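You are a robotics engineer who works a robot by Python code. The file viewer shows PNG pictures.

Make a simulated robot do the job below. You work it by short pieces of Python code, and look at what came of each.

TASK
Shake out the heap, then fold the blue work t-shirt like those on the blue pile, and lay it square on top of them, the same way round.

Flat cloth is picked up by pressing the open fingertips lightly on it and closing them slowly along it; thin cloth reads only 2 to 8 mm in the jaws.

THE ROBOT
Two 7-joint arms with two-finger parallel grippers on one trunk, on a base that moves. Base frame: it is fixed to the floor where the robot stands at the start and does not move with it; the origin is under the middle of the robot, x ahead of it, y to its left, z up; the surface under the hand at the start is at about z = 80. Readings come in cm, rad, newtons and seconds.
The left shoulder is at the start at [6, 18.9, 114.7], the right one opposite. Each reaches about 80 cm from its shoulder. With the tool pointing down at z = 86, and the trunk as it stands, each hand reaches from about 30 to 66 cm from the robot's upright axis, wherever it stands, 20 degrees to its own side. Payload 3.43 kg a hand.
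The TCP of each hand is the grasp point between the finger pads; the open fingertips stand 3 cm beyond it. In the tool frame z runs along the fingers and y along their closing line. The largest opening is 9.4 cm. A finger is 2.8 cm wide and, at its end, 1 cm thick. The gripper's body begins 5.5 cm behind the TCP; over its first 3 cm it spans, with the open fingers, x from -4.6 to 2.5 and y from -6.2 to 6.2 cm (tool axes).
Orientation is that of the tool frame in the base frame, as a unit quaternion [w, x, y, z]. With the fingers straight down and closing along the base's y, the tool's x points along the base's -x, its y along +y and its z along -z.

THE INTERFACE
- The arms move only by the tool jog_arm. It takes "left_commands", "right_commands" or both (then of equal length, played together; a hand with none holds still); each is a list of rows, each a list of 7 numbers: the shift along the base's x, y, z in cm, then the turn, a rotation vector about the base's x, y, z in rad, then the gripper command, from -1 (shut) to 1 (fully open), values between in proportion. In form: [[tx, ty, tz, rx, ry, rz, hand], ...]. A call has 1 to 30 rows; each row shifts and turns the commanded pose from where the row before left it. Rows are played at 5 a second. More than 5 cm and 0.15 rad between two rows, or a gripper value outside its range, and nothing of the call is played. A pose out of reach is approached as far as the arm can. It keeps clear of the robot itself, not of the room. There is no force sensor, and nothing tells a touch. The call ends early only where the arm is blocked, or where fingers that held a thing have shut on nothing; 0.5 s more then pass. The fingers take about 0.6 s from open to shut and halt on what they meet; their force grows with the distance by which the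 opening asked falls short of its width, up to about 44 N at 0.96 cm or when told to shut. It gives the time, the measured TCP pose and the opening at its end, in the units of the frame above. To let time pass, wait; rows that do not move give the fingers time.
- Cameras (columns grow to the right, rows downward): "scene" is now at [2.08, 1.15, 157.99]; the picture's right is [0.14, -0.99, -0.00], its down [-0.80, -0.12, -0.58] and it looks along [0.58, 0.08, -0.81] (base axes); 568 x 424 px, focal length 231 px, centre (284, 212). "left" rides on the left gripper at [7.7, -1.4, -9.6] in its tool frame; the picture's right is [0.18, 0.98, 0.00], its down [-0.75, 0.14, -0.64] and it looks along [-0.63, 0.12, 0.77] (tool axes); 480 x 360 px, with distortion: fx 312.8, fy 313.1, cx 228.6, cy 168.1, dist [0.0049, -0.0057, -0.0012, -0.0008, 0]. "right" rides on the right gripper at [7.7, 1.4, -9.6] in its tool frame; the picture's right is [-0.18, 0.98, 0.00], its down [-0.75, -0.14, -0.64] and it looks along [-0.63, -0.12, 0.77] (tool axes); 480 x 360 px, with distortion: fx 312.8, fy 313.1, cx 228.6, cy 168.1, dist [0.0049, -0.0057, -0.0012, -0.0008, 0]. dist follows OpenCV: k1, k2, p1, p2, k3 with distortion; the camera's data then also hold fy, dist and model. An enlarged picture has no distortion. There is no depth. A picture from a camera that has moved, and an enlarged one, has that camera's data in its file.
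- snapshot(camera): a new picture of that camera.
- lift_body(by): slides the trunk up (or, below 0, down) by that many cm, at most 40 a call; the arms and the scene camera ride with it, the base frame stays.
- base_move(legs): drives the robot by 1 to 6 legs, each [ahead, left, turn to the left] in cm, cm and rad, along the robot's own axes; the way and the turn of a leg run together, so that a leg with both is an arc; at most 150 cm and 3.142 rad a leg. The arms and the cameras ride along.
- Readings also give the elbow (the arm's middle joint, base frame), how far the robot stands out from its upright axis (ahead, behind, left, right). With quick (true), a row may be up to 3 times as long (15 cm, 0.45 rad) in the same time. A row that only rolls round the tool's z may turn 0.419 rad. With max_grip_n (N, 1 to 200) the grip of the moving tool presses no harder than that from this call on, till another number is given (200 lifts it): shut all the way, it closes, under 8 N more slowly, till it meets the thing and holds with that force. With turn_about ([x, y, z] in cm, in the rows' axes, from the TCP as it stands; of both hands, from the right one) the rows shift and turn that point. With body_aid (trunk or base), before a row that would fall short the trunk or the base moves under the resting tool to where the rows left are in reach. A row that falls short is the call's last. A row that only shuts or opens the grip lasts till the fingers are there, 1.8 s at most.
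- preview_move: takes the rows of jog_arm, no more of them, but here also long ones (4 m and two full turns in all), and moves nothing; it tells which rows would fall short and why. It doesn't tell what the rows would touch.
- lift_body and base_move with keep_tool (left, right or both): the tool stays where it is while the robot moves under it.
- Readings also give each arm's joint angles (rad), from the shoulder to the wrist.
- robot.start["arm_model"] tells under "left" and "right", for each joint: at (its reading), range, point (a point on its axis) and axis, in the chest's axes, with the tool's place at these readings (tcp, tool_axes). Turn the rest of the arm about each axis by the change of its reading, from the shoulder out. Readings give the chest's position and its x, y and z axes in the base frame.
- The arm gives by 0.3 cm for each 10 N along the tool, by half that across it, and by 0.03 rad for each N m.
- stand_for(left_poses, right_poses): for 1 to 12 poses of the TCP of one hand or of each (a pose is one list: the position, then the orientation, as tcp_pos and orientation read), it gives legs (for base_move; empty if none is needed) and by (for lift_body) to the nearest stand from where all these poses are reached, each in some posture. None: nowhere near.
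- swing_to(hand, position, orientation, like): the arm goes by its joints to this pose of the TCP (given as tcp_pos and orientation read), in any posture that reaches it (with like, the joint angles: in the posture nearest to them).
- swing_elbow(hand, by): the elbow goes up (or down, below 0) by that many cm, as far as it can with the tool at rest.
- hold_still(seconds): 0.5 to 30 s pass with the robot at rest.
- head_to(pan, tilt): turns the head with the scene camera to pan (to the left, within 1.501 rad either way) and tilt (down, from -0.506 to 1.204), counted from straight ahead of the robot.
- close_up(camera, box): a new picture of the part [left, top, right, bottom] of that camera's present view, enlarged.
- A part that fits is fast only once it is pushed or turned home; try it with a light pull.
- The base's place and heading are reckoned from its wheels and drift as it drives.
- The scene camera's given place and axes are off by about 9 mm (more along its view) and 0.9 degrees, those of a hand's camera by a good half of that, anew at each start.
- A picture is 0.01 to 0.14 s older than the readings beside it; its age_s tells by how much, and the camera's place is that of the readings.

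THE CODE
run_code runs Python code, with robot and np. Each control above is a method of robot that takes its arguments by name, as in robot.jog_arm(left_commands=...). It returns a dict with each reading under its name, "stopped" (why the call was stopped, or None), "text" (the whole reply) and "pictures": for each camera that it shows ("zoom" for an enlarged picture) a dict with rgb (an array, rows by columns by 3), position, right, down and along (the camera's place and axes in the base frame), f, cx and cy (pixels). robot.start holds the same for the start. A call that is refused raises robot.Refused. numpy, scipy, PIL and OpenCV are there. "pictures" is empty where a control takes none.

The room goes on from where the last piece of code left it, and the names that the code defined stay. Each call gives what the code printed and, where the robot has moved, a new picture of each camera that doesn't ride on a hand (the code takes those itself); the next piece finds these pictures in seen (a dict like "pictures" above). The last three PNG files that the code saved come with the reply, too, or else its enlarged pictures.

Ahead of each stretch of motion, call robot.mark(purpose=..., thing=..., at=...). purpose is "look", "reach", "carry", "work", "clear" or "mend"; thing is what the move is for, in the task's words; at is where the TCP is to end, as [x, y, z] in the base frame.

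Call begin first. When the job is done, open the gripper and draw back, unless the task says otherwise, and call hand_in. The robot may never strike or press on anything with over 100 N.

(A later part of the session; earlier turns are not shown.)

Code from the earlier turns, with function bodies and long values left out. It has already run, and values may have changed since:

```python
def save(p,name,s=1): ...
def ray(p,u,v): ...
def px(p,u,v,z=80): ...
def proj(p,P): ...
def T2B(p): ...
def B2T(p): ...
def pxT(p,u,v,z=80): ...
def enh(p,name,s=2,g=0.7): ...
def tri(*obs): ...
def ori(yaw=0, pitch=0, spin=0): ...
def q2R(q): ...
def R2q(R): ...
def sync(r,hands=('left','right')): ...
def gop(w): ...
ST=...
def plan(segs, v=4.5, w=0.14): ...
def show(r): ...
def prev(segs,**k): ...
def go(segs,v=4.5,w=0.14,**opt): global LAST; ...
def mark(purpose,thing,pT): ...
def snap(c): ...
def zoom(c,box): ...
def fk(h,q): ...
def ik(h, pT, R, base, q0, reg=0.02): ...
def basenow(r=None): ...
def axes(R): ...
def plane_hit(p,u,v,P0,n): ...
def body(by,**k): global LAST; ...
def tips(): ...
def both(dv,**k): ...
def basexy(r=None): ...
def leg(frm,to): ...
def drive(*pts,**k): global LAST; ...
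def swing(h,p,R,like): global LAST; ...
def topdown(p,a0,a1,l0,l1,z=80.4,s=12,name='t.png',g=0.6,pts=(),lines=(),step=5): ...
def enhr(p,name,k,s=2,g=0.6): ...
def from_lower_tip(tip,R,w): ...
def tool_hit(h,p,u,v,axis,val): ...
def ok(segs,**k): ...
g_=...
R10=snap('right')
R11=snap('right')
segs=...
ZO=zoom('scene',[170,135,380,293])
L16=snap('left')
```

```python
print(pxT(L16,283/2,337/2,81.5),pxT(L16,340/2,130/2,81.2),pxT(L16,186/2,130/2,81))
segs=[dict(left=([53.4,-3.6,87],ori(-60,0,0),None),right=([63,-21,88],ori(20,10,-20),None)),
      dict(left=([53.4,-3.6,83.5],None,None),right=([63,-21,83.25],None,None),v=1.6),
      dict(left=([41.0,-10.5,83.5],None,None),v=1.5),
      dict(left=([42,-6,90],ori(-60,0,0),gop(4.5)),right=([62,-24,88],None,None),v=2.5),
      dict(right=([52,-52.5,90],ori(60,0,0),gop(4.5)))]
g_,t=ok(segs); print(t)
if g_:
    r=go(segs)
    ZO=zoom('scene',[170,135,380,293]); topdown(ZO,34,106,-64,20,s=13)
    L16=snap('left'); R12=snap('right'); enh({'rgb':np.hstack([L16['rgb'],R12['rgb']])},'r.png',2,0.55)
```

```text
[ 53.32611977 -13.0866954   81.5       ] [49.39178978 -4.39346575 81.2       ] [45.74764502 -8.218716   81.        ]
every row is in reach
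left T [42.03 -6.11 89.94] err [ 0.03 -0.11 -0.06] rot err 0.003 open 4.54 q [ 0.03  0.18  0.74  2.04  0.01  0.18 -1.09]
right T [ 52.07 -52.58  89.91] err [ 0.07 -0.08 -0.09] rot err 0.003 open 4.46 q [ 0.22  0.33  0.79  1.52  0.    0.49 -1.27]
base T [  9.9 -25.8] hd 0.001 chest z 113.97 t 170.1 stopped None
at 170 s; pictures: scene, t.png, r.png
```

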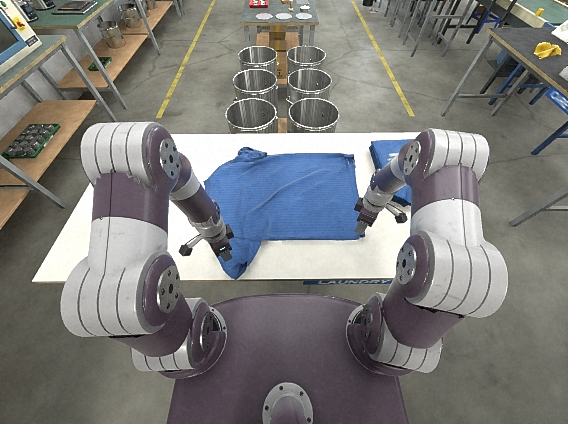

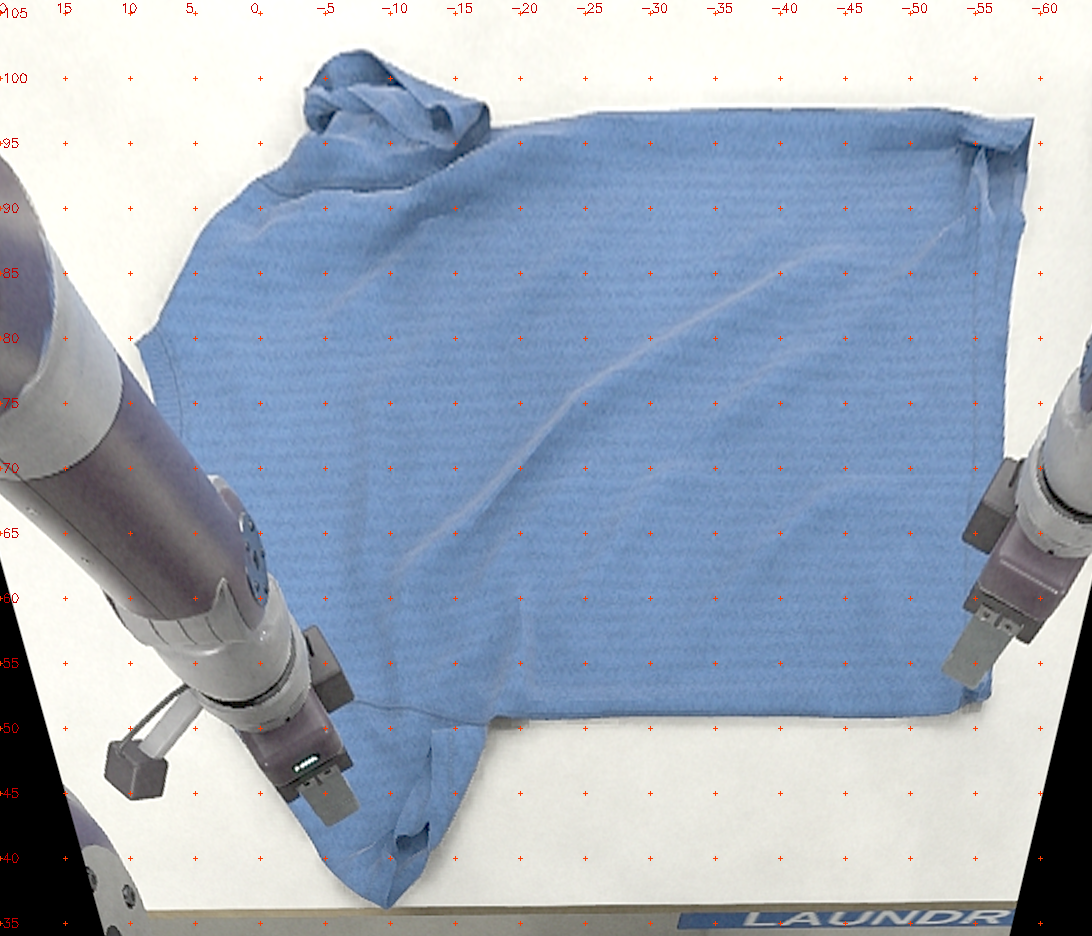

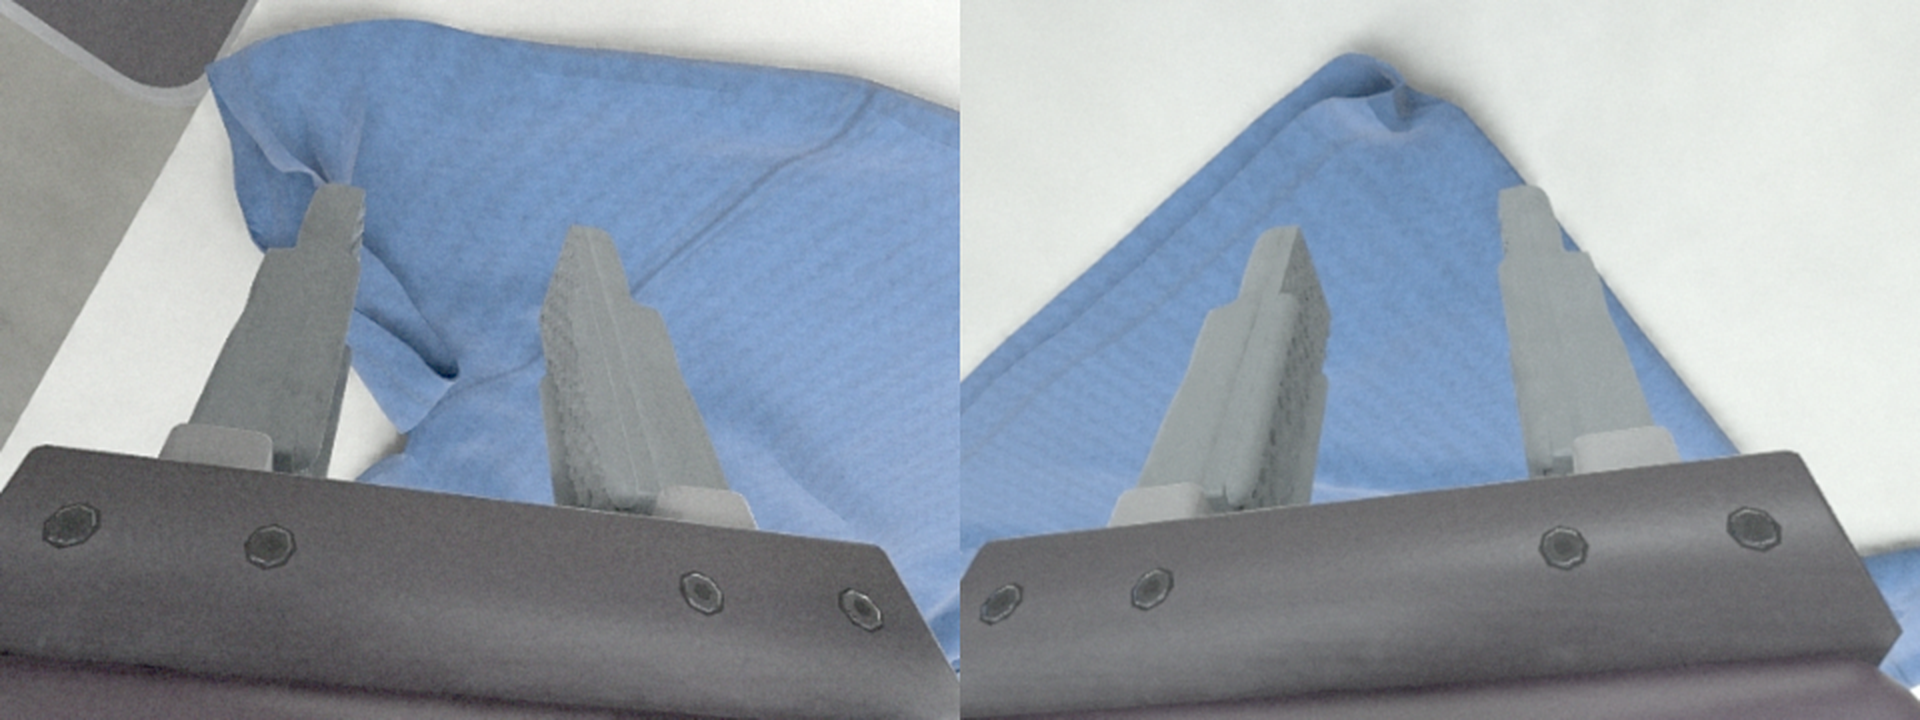

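```python
for nm,uv,z in [('tip',(208,68),80.6),('top edge',(400,20),80.6),('top edge2',(600,52),80.5),('seam',(868,90),80.5),('flap',(320,178),81.3),('table edge',(165,145),80),('table edge',(10,425),80),('underarm',(405,450),80.5)]:
    print(nm,pxT(L16,uv[0]/2,uv[1]/2,z).round(1))
for nm,uv,z in [('hem corner',(390,55),80.4),('side',(500,103),80.5),('side2',(600,230),80.5),('side3',(775,450),80.5),('hem',(100,265),80.3)]:
    print(nm,pxT(R12,uv[0]/2,uv[1]/2,z).round(1))
ZLx=zoom('left',[0,0,160,120]); enh(ZLx,'l.png',2,0.55)
```

```text
tip [35.3 -9.4 80.6]
top edge [38.8 -4.7 80.6]
top edge2 [43.7 -1.6 80.5]
seam [50.6  2.9 80.5]
flap [39.5 -9.8 81.3]
table edge [ 35.2 -12.8  80. ]
table edge [ 35.4 -30.4  80. ]
underarm [ 50.2 -19.4  80.5]
hem corner [ 52.1 -55.5  80.4]
side [ 50.5 -52.3  80.5]
side2 [ 50.5 -46.6  80.5]
side3 [ 50.7 -31.1  80.5]
hem [ 65.3 -57.2  80.3]
at 170 s; pictures: l.png
```

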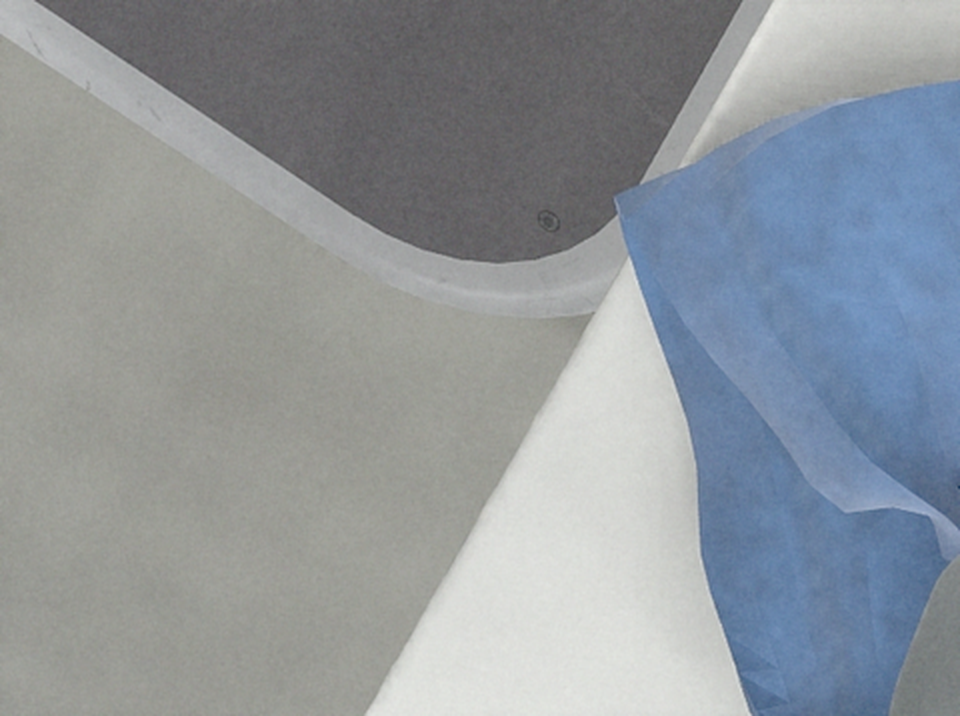

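```python
def pinch_segs(spec):
    # spec: hand -> (centre, R, opening, unit vector toward the finger that stays put)
    segs=[]; N=5
    for i in range(1,N+1):
        s={}
        for h,(c,R,w,e) in spec.items():
            wi=w+(1.3-w)*i/(N-1) if i<N else 0.4
            s[h]=(np.array(c,float)+np.array(e,float)*(w-wi)/2,R,gop(wi) if i<N else -1)
        segs.append(s)
    return segs+[dict(n=2)]
RLn=ori(-72,-3,0); RRn=ori(90,0,0)
spec={'left':([38.15,-7.9,83.1],RLn,3.9,[0.95,0.31,0]),'right':([51.5,-52.8,83.05],RRn,3.6,[1,0,0])}
segs=[dict(left=([38.15,-7.9,85.5],RLn,gop(3.9)),right=([51.5,-52.8,85.5],RRn,gop(3.6)),v=2),
      dict(left=(spec['left'][0],),right=(spec['right'][0],),v=0.9)]
g_,t=ok(segs+pinch_segs(spec)); print(t)
if g_:
    mark('reach','near sleeve and near hem corner of the blue work t-shirt',spec['left'][0])
    r=go(segs)
    La=snap('left'); Ra=snap('right')
    r=go(pinch_segs(spec))
    Lb=snap('left'); Rb=snap('right')
    enh({'rgb':np.vstack([np.hstack([La['rgb'],Ra['rgb']]),np.hstack([Lb['rgb'],Rb['rgb']])])},'r.png',2,0.55)
```

```text
every row is in reach
left T [38.15 -8.   83.21] err [-0.   -0.1   0.11] rot err 0.004 open 3.94 q [-0.1   0.06  1.26  1.75 -0.51  0.11 -0.65]
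right T [ 51.55 -52.87  83.23] err [ 0.05 -0.07  0.18] rot err 0.007 open 3.55 q [ 0.22  0.5   0.85  1.44  0.    0.34 -1.8 ]
base T [  9.9 -25.8] hd 0.001 chest z 114.01 t 172.0 stopped None
left T [39.74 -7.48 83.17] err [-0.07 -0.12  0.07] rot err 0.006 open 0.29 q [-0.06  0.18  1.13  1.77 -0.47  0.1  -0.73]
right T [ 53.02 -52.94  83.24] err [-0.08 -0.14  0.19] rot err 0.003 open 0.41 q [ 0.22  0.55  0.82  1.39  0.    0.39 -1.79]
base T [  9.9 -25.8] hd 0.001 chest z 113.98 t 173.6 stopped None
at 174 s; pictures: scene, r.png
```

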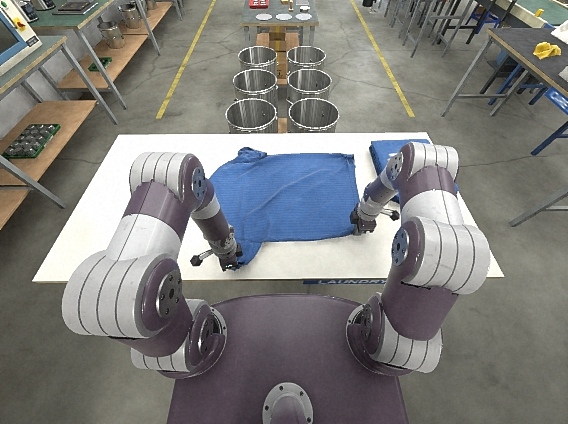

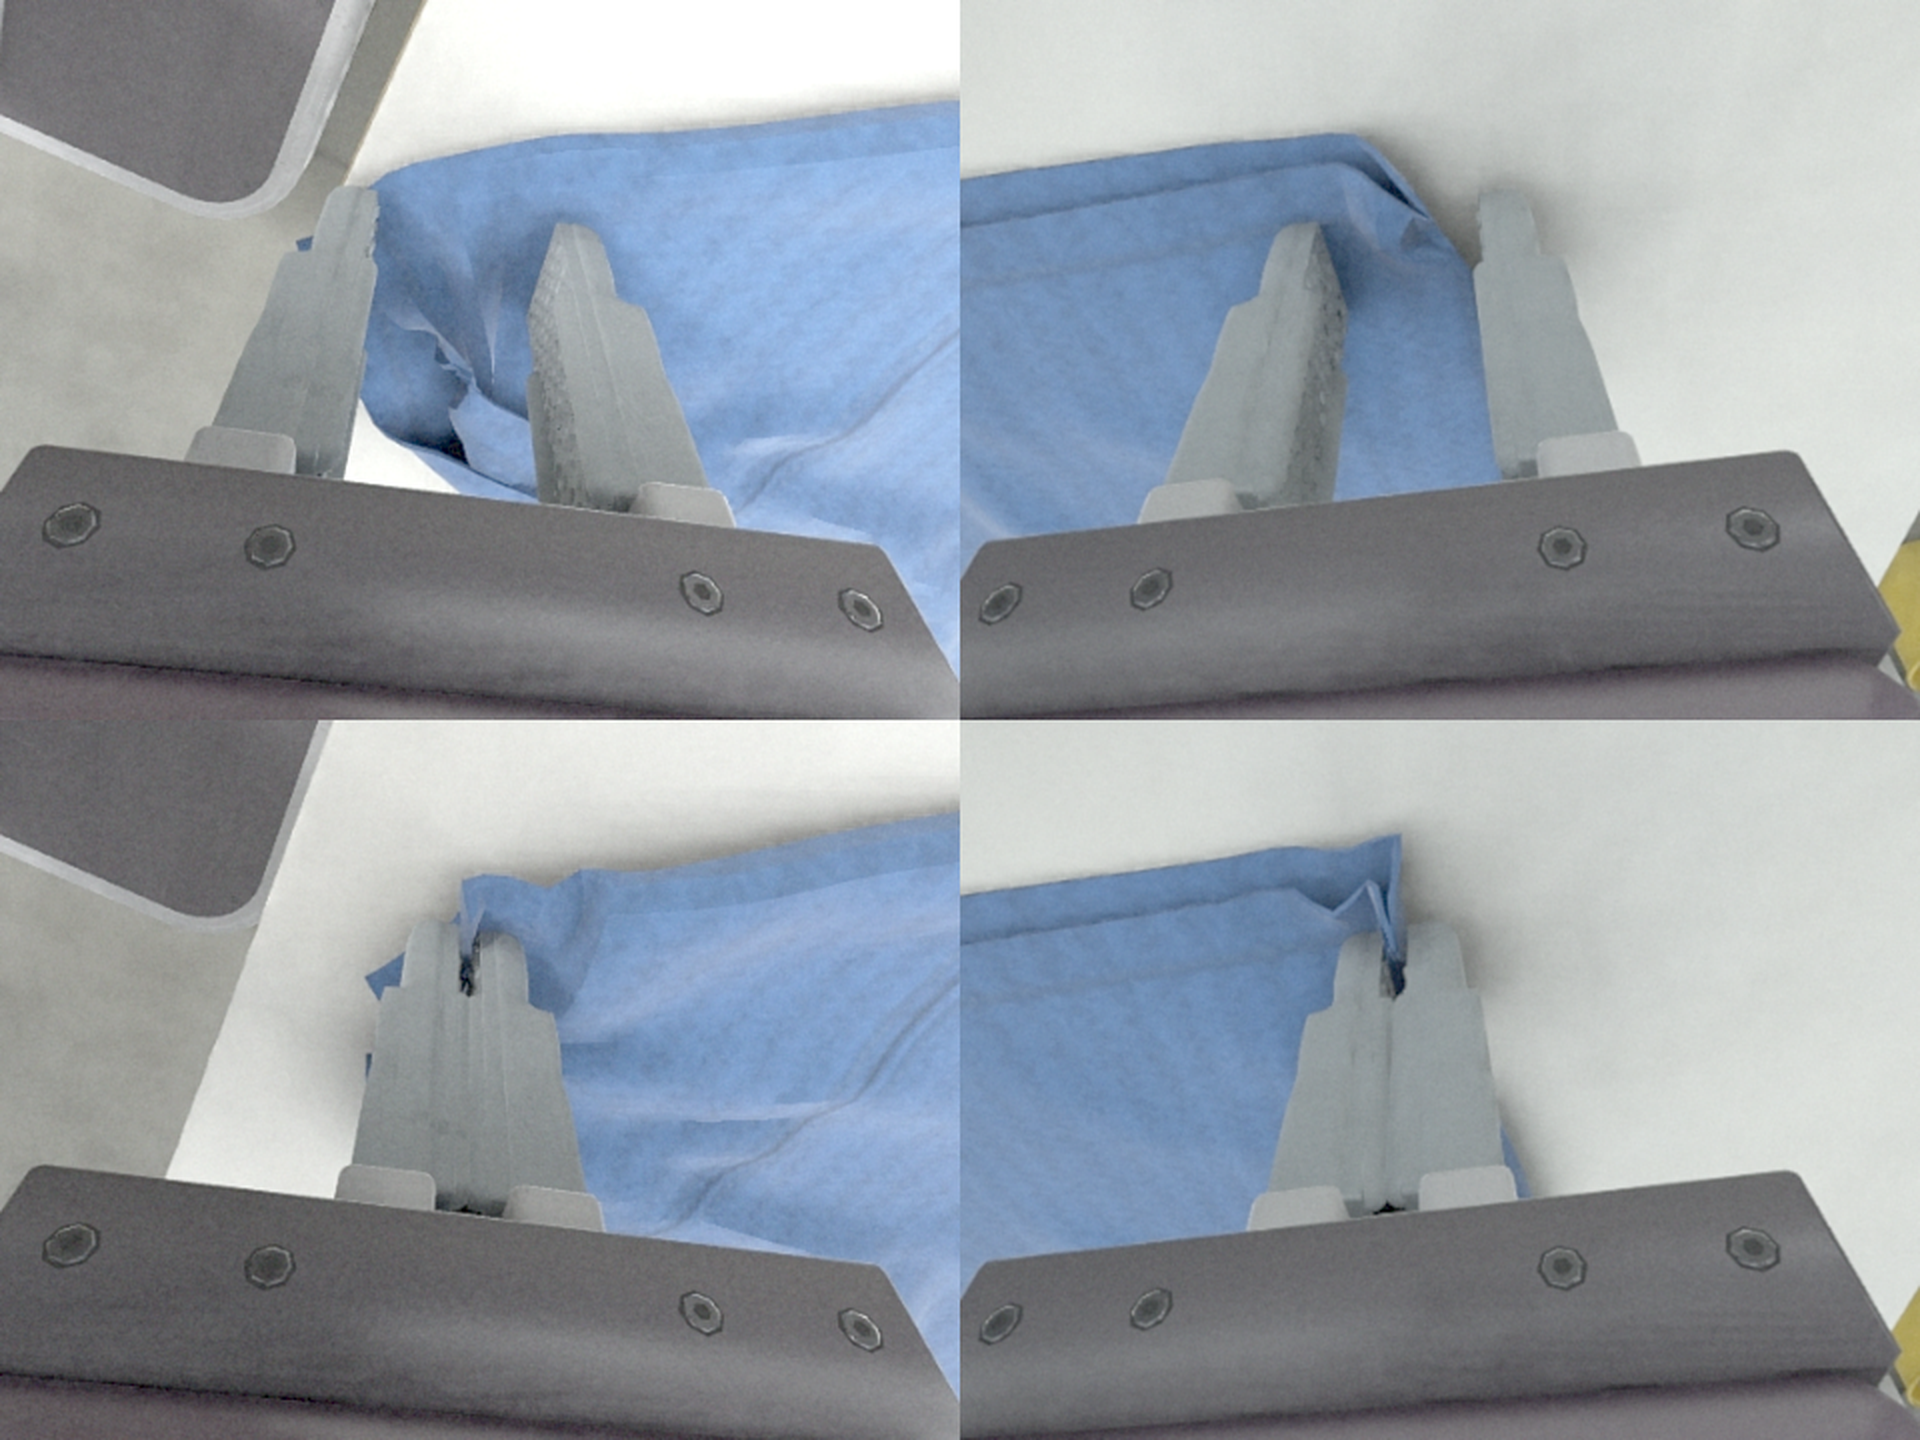

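```python
def arc(th,piv,rad,hk=0.92,z0=83.3):
    return piv-rad*np.cos(th), z0+hk*rad*np.sin(th)
segs=[]
for th in np.radians([12,25,40,55,70,85]):
    aL,zL=arc(th,57.7,17.9); aR,zR=arc(th,58.7,5.6); f=th/np.pi
    segs.append(dict(left=([aL,-7.3+1.0*min(1,2*f),zL],ori(-72-18*min(1,2*f),-3,0),None),right=([aR,-52.85,zR],None,None),n=2))
g_,t=ok(segs); print(t)
if g_:
    mark('work','near side of the blue work t-shirt (fold)',[75.6,-6.3,84])
    r=go(segs)
    Lb=snap('left'); Rb=snap('right')
    enh({'rgb':np.hstack([Lb['rgb'],Rb['rgb']])},'r.png',2,0.55)
    ZO=zoom('scene',[170,135,380,293]); enh(ZO,'z.png',2,0.55)
```

```text
every row is in reach
left T [56.22 -6.48 99.66] err [ 0.08 -0.12 -0.05] rot err 0.005 open 0.29 q [-0.01  0.39  0.36  1.66 -0.08  0.74 -1.48]
right T [ 58.32 -52.87  88.33] err [ 0.11 -0.02 -0.1 ] rot err 0.004 open 0.29 q [ 0.19  0.57  0.68  1.28  0.    0.61 -1.77]
base T [  9.9 -25.8] hd 0.001 chest z 113.99 t 177.3 stopped None
at 178 s; pictures: scene, r.png, z.png
```

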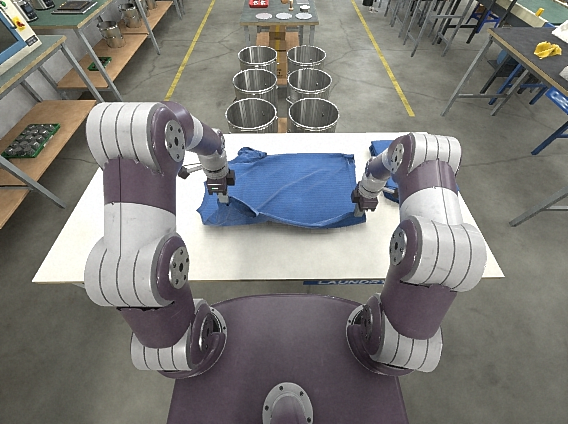

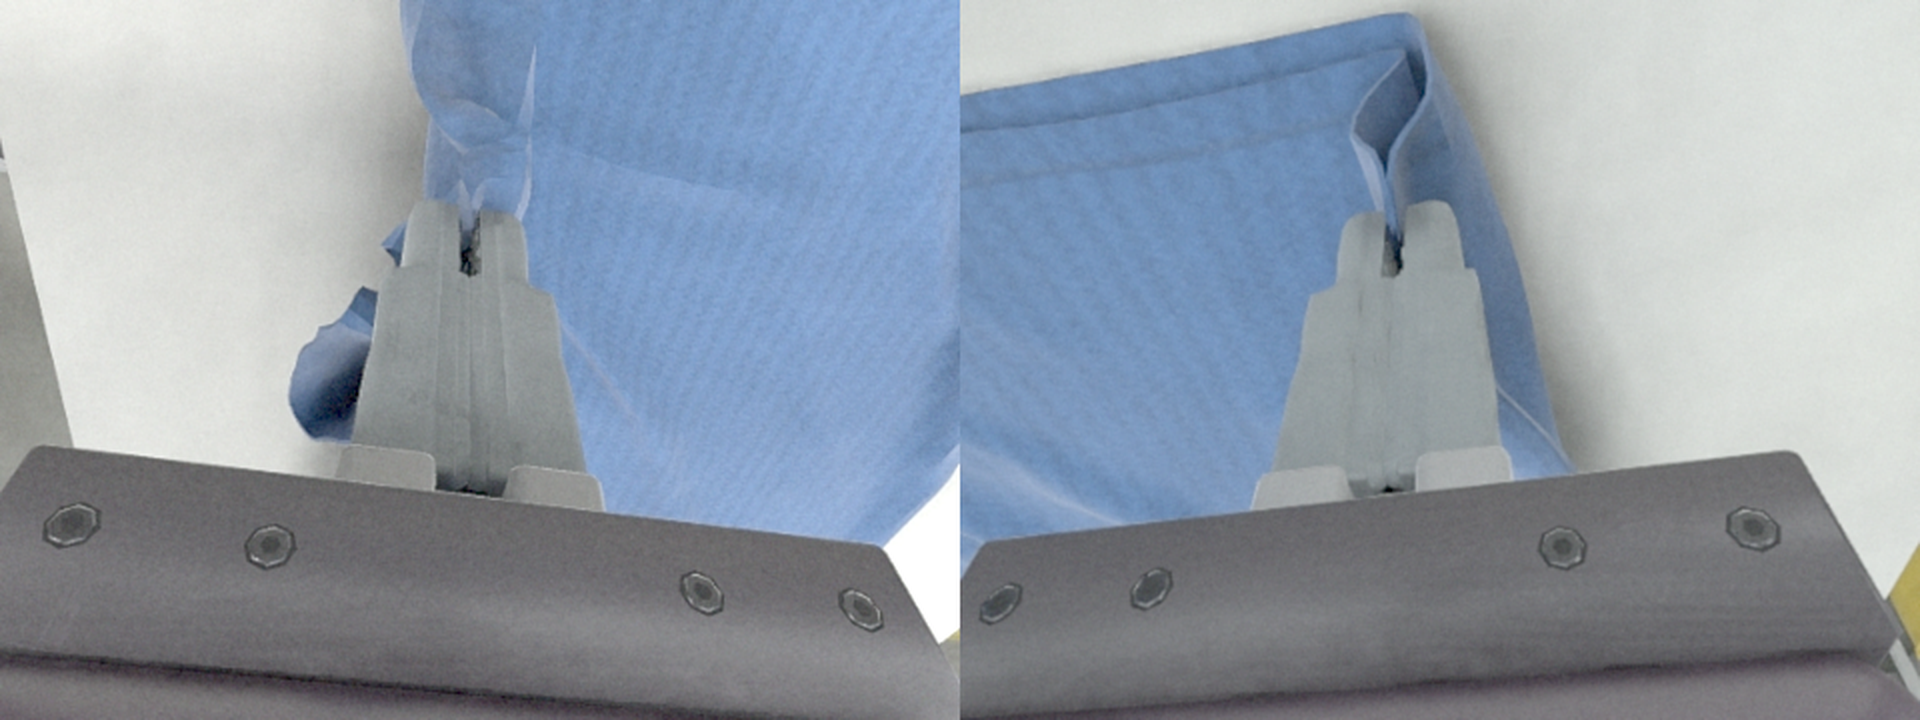

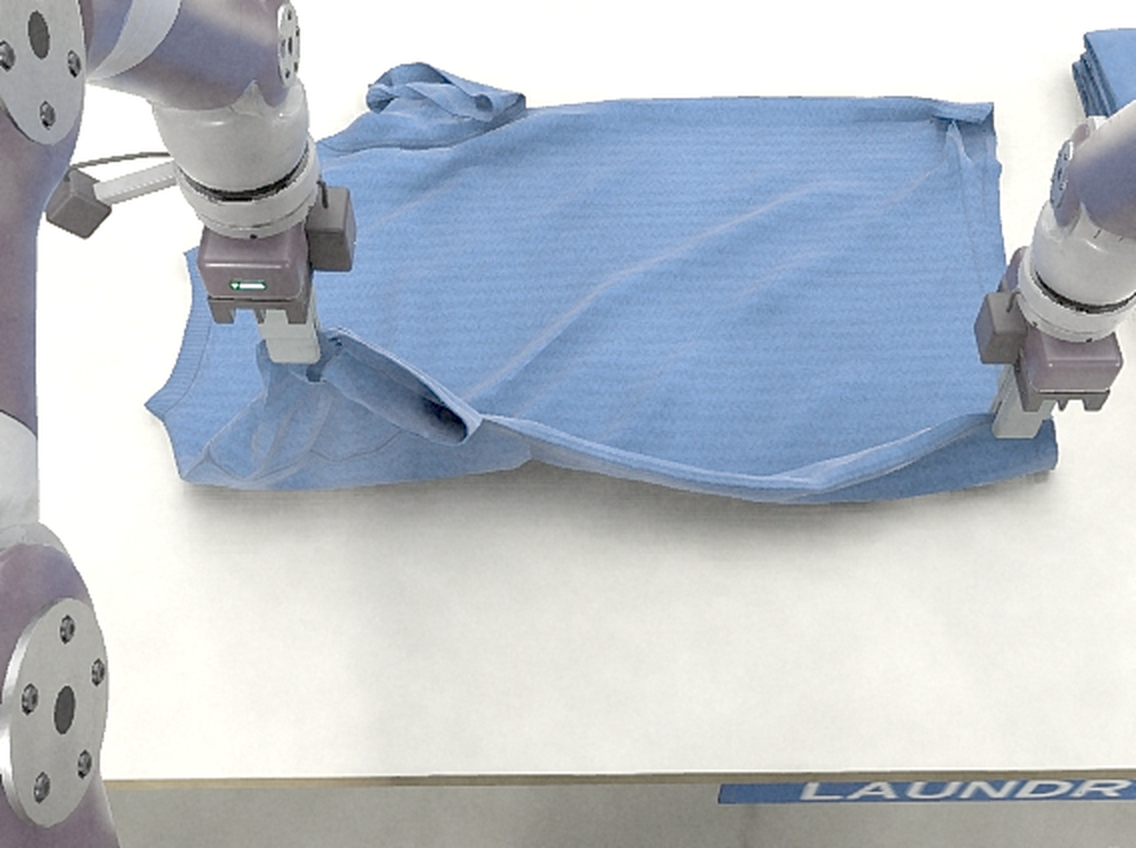

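```python
segs=[]
for th in np.radians([100,118,136,152,166,180]):
    aL,zL=arc(th,57.7,17.9,0.85,84.3); aR,zR=arc(th,58.7,5.6,0.85,84.0); f=(th-np.pi/2)/(np.pi/2)
    segs.append(dict(left=([aL,-6.0,zL],ori(0,-3+17*f,-90),None),right=([aR,-53.2,zR],None,None),n=2))
segs[-1]['left'][0][0]-=0.7
g_,t=ok(segs); print(t)
if g_:
    r=go(segs)
    Lb=snap('left'); Rb=snap('right')
    enh({'rgb':np.hstack([Lb['rgb'],Rb['rgb']])},'r.png',2,0.55)
    ZO=zoom('scene',[170,135,380,293]); topdown(ZO,46,106,-64,20,s=13,z=80.6)
```

```text
every row is in reach
left T [74.9  -6.05 84.3 ] err [-0.   -0.05  0.  ] rot err 0.004 open 0.29 q [ 0.02  1.19  0.21  0.88  0.    0.62 -1.59]
right T [ 64.46 -53.22  83.99] err [ 0.16 -0.02 -0.01] rot err 0.003 open 0.29 q [ 0.18  0.9   0.54  0.99  0.    0.72 -1.75]
base T [  9.9 -25.8] hd 0.001 chest z 113.96 t 181.3 stopped None
at 181 s; pictures: scene, r.png, t.png
```

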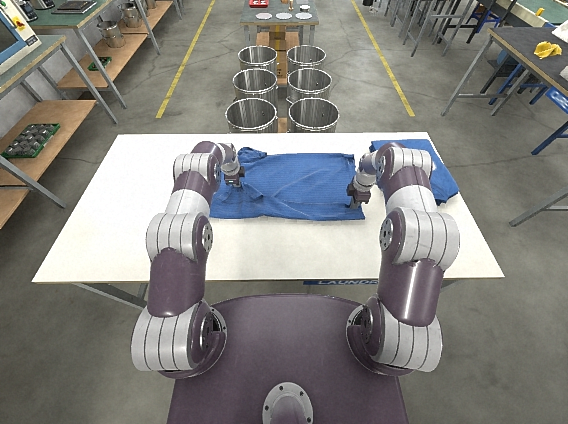

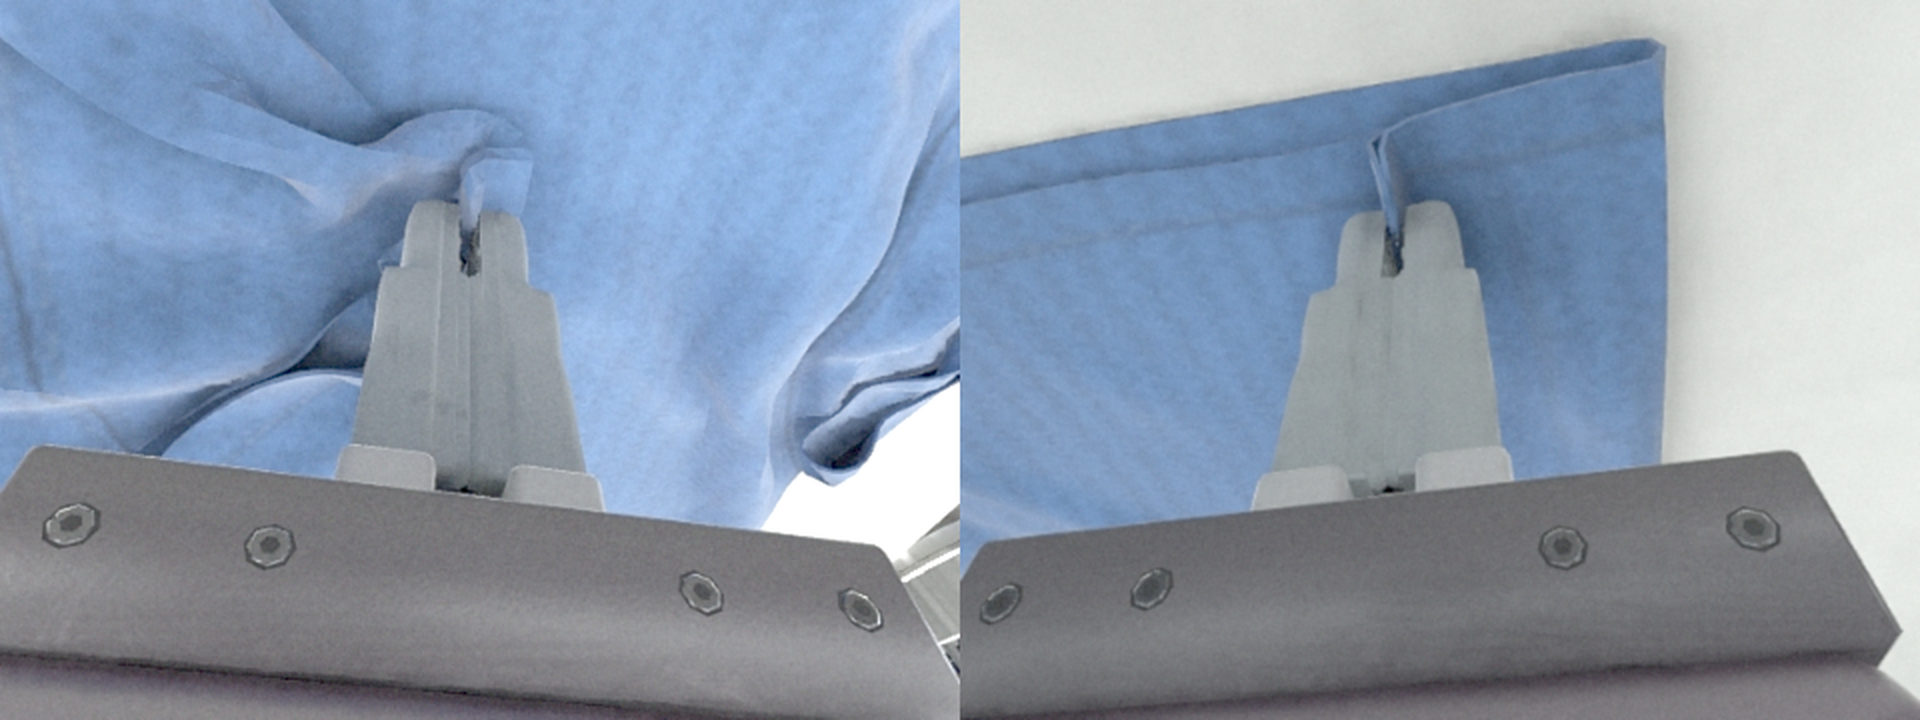

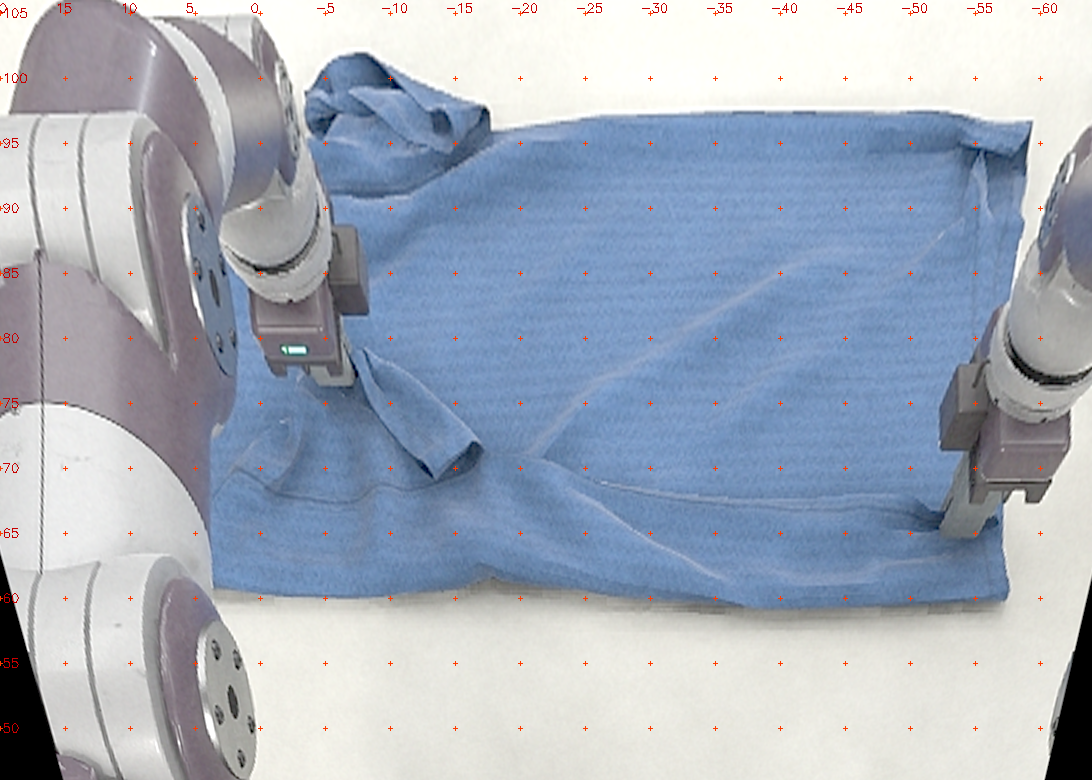

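```python
segs=[dict(left=([75.2,-6.5,84.6],None,gop(3.2)),right=([64.6,-53.8,84.1],None,gop(3.2)),n=3),
      dict(left=([80.5,-7,84.8],ori(0,22,-90),None),right=([69.5,-54.3,84.1],None,None),v=1.3),
      dict(left=([78,-4,91],ori(0,18,-90),None),right=([69,-54,90],None,None),v=3),
      dict(left=([58,14,97],ori(0,0,-75),gop(5)),right=([58,-58,96],ori(0,0,75),gop(5)))]
g_,t=ok(segs); print(t)
if g_:
    mark('clear','blue work t-shirt',[58,14,97])
    r=go(segs)
    ZO=zoom('scene',[170,135,380,293]); topdown(ZO,46,106,-64,20,s=13,z=80.6)
    Lb=snap('left'); Rb=snap('right')
    enh({'rgb':np.hstack([Lb['rgb'],Rb['rgb']])},'r.png',2,0.55)
```

```text
every row is in reach
left T [57.98 13.99 97.02] err [-0.02 -0.01  0.02] rot err 0.005 open 4.99 q [ 0.46  0.6   0.39  1.31  0.    0.84 -1.78]
right T [ 58.04 -58.    95.96] err [ 0.04 -0.   -0.04] rot err 0.005 open 5.04 q [ 0.31  0.49  0.53  1.35  0.    0.77 -1.62]
base T [  9.9 -25.8] hd 0.001 chest z 114.16 t 185.9 stopped None
at 186 s; pictures: scene, t.png, r.png
```

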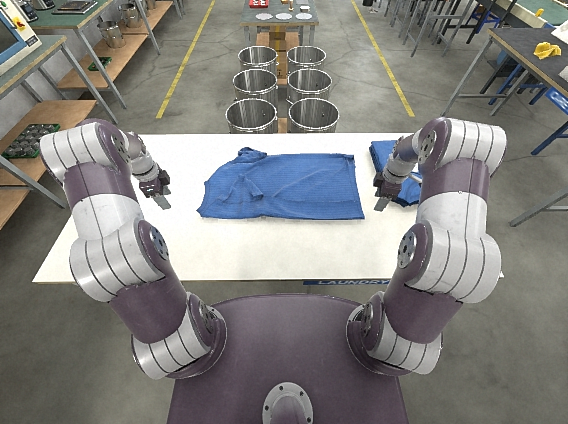

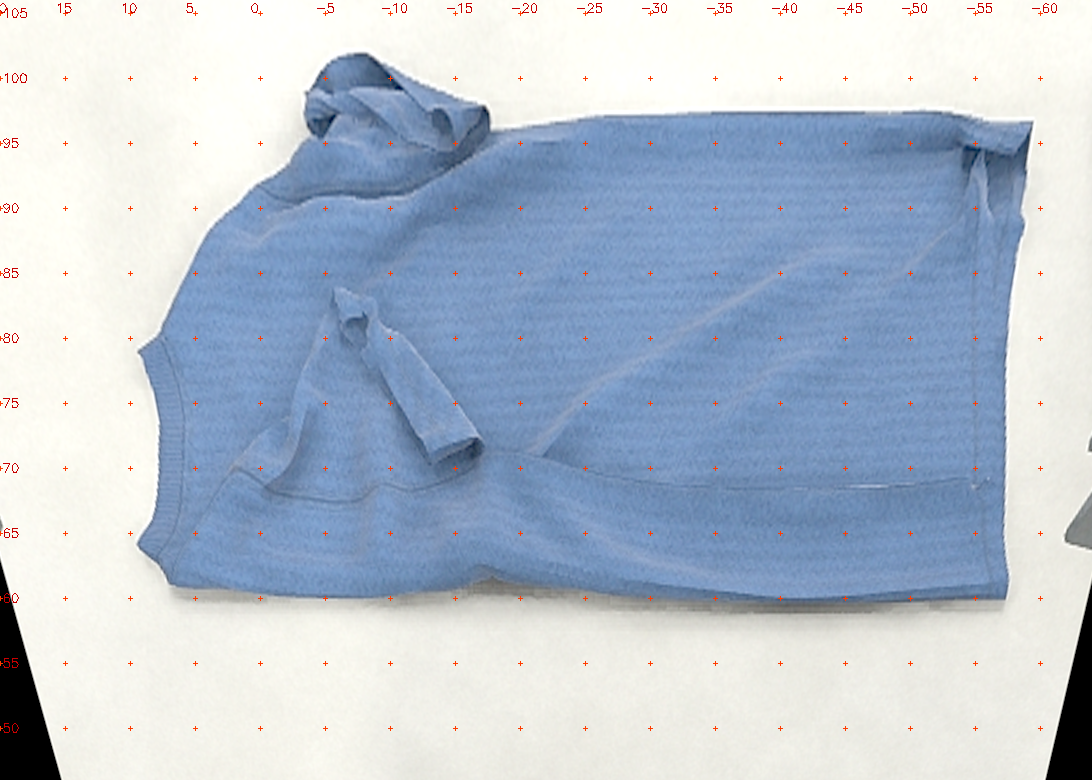

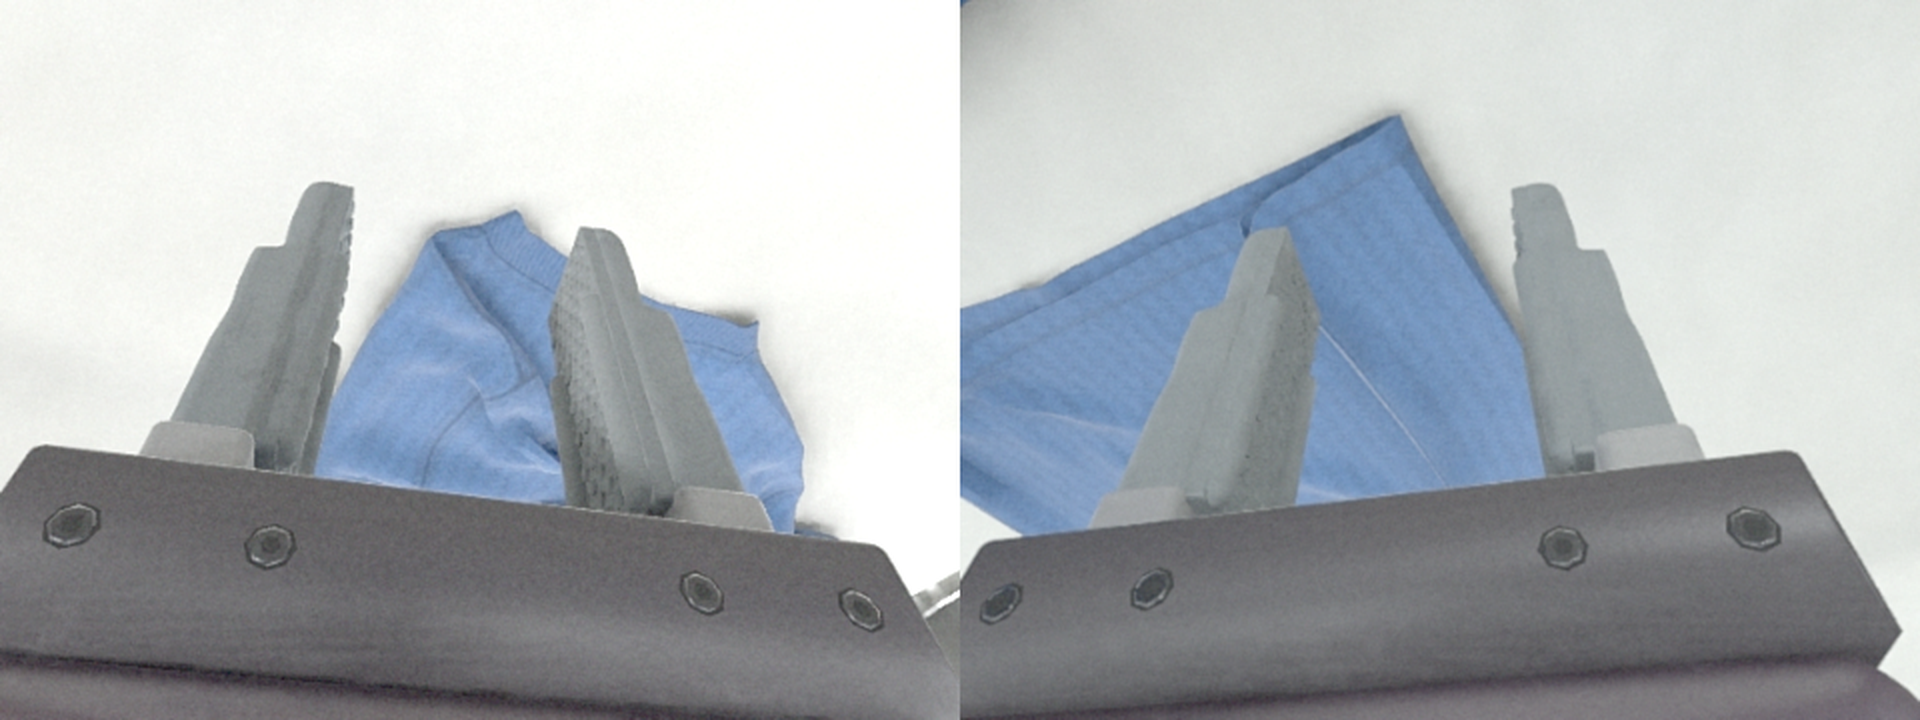

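```python
segs=[dict(left=([61.8,2,88],ori(0,0,-90),gop(3.0)),right=([61.5,-51,88],ori(0,0,90),-1),v=3.5)]
g_,t=ok(segs); print(t)
mark('reach','near fold of the blue work t-shirt',[61.8,2,83.6])
r=go(segs)
Lb=snap('left'); Rb=snap('right')
im1=topdown(Lb,52,82,-22,12,z=80.8,s=24,step=2,name='l.png')
print('fold at hem',[pxT(Rb,u,v,80.6).round(1) for u,v in [(300,100)]])
enh({'rgb':np.hstack([Lb['rgb'],Rb['rgb']])},'r.png',2,0.55)
```

```text
every row is in reach
left T [61.87  1.9  88.03] err [ 0.07 -0.1   0.03] rot err 0.007 open 3.0 q [ 0.19  0.76  0.46  1.25 -0.01  0.66 -1.76]
right T [ 61.64 -50.97  87.86] err [ 0.14  0.03 -0.14] rot err 0.007 open 0.0 q [ 0.13  0.71  0.55  1.21 -0.01  0.67 -1.7 ]
base T [  9.9 -25.8] hd 0.001 chest z 114.14 t 187.8 stopped None
fold at hem [array([ 57.6, -49. ,  80.6])]
at 188 s; pictures: scene, l.png, r.png
```

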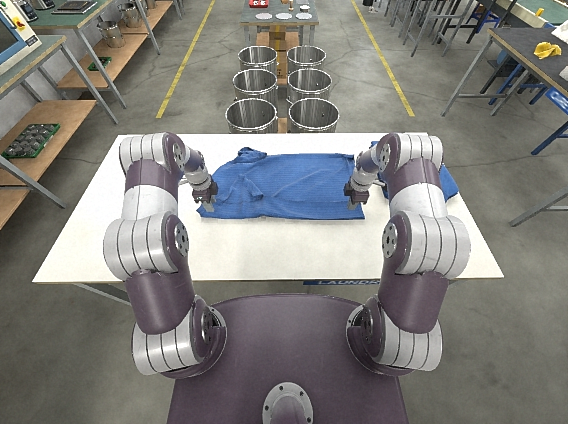

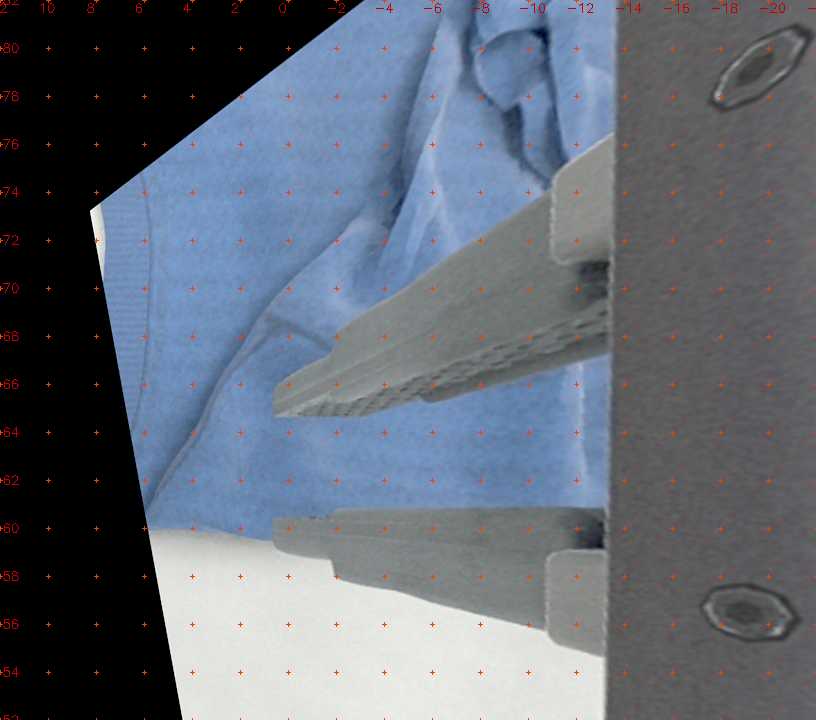

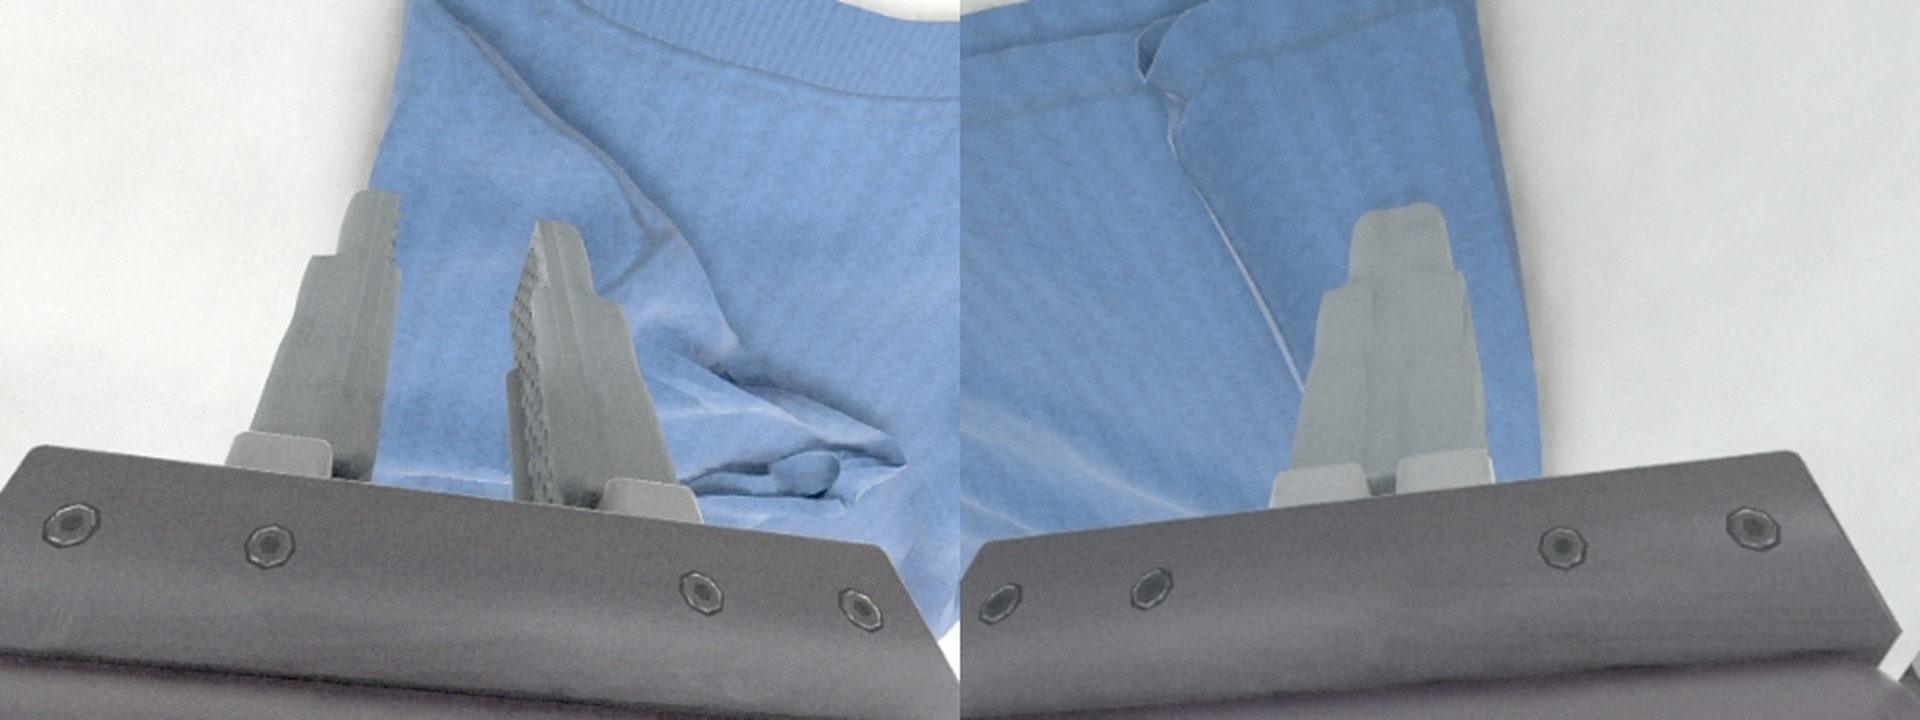

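```python
r=go([dict(left=([61.9,1.3,84.6],None,None),right=([61.5,-51,84.6],None,None),v=2),dict(left=([61.9,1.3,83.55],None,None),right=([61.5,-51,83.5],None,None),v=0.55)])
r=go(pinch_segs({'left':([61.9,1.3,83.55],ST['left']['R'],3.0,[0,0,0])}))
mark('work','near fold of the blue work t-shirt',[57,1.3,84.3])
r=go([dict(left=([61.2,1.3,84.6],None,None)),dict(left=([57.2,1.5,84.3],None,None),v=1.2)])
Lb=snap('left'); Rb=snap('right')
enh({'rgb':np.hstack([Lb['rgb'],Rb['rgb']])},'r.png',2,0.55)
ZO=zoom('scene',[170,135,380,293]); topdown(ZO,46,106,-64,20,s=13,z=80.6)
```

```text
left T [61.96  1.22 83.56] err [ 0.06 -0.08  0.01] rot err 0.006 open 3.0 q [ 0.18  0.87  0.48  1.2  -0.01  0.6  -1.74]
right T [ 61.67 -51.03  83.49] err [ 0.17 -0.03 -0.01] rot err 0.007 open 0.0 q [ 0.14  0.82  0.56  1.15 -0.01  0.6  -1.7 ]
base T [  9.9 -25.8] hd 0.001 chest z 114.15 t 189.0 stopped None
left T [61.95  1.22 83.53] err [ 0.05 -0.08 -0.02] rot err 0.005 open 0.0 q [ 0.18  0.87  0.48  1.2  -0.01  0.6  -1.74]
right T [ 61.64 -51.03  83.5 ] err [ 0.14 -0.03  0.  ] rot err 0.006 open 0.0 q [ 0.14  0.82  0.56  1.16 -0.01  0.6  -1.7 ]
base T [  9.9 -25.8] hd 0.001 chest z 114.14 t 200.9 stopped None
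left T [57.19  1.51 84.37] err [-0.01  0.01  0.07] rot err 0.007 open 0.0 q [ 0.2   0.7   0.58  1.39 -0.01  0.47 -1.77]
right T [ 61.63 -51.02  83.51] err [ 0.13 -0.02  0.01] rot err 0.006 open 0.0 q [ 0.14  0.82  0.56  1.15 -0.01  0.6  -1.7 ]
base T [  9.9 -25.8] hd 0.001 chest z 114.13 t 202.3 stopped None
at 202 s; pictures: scene, r.png, t.png
```

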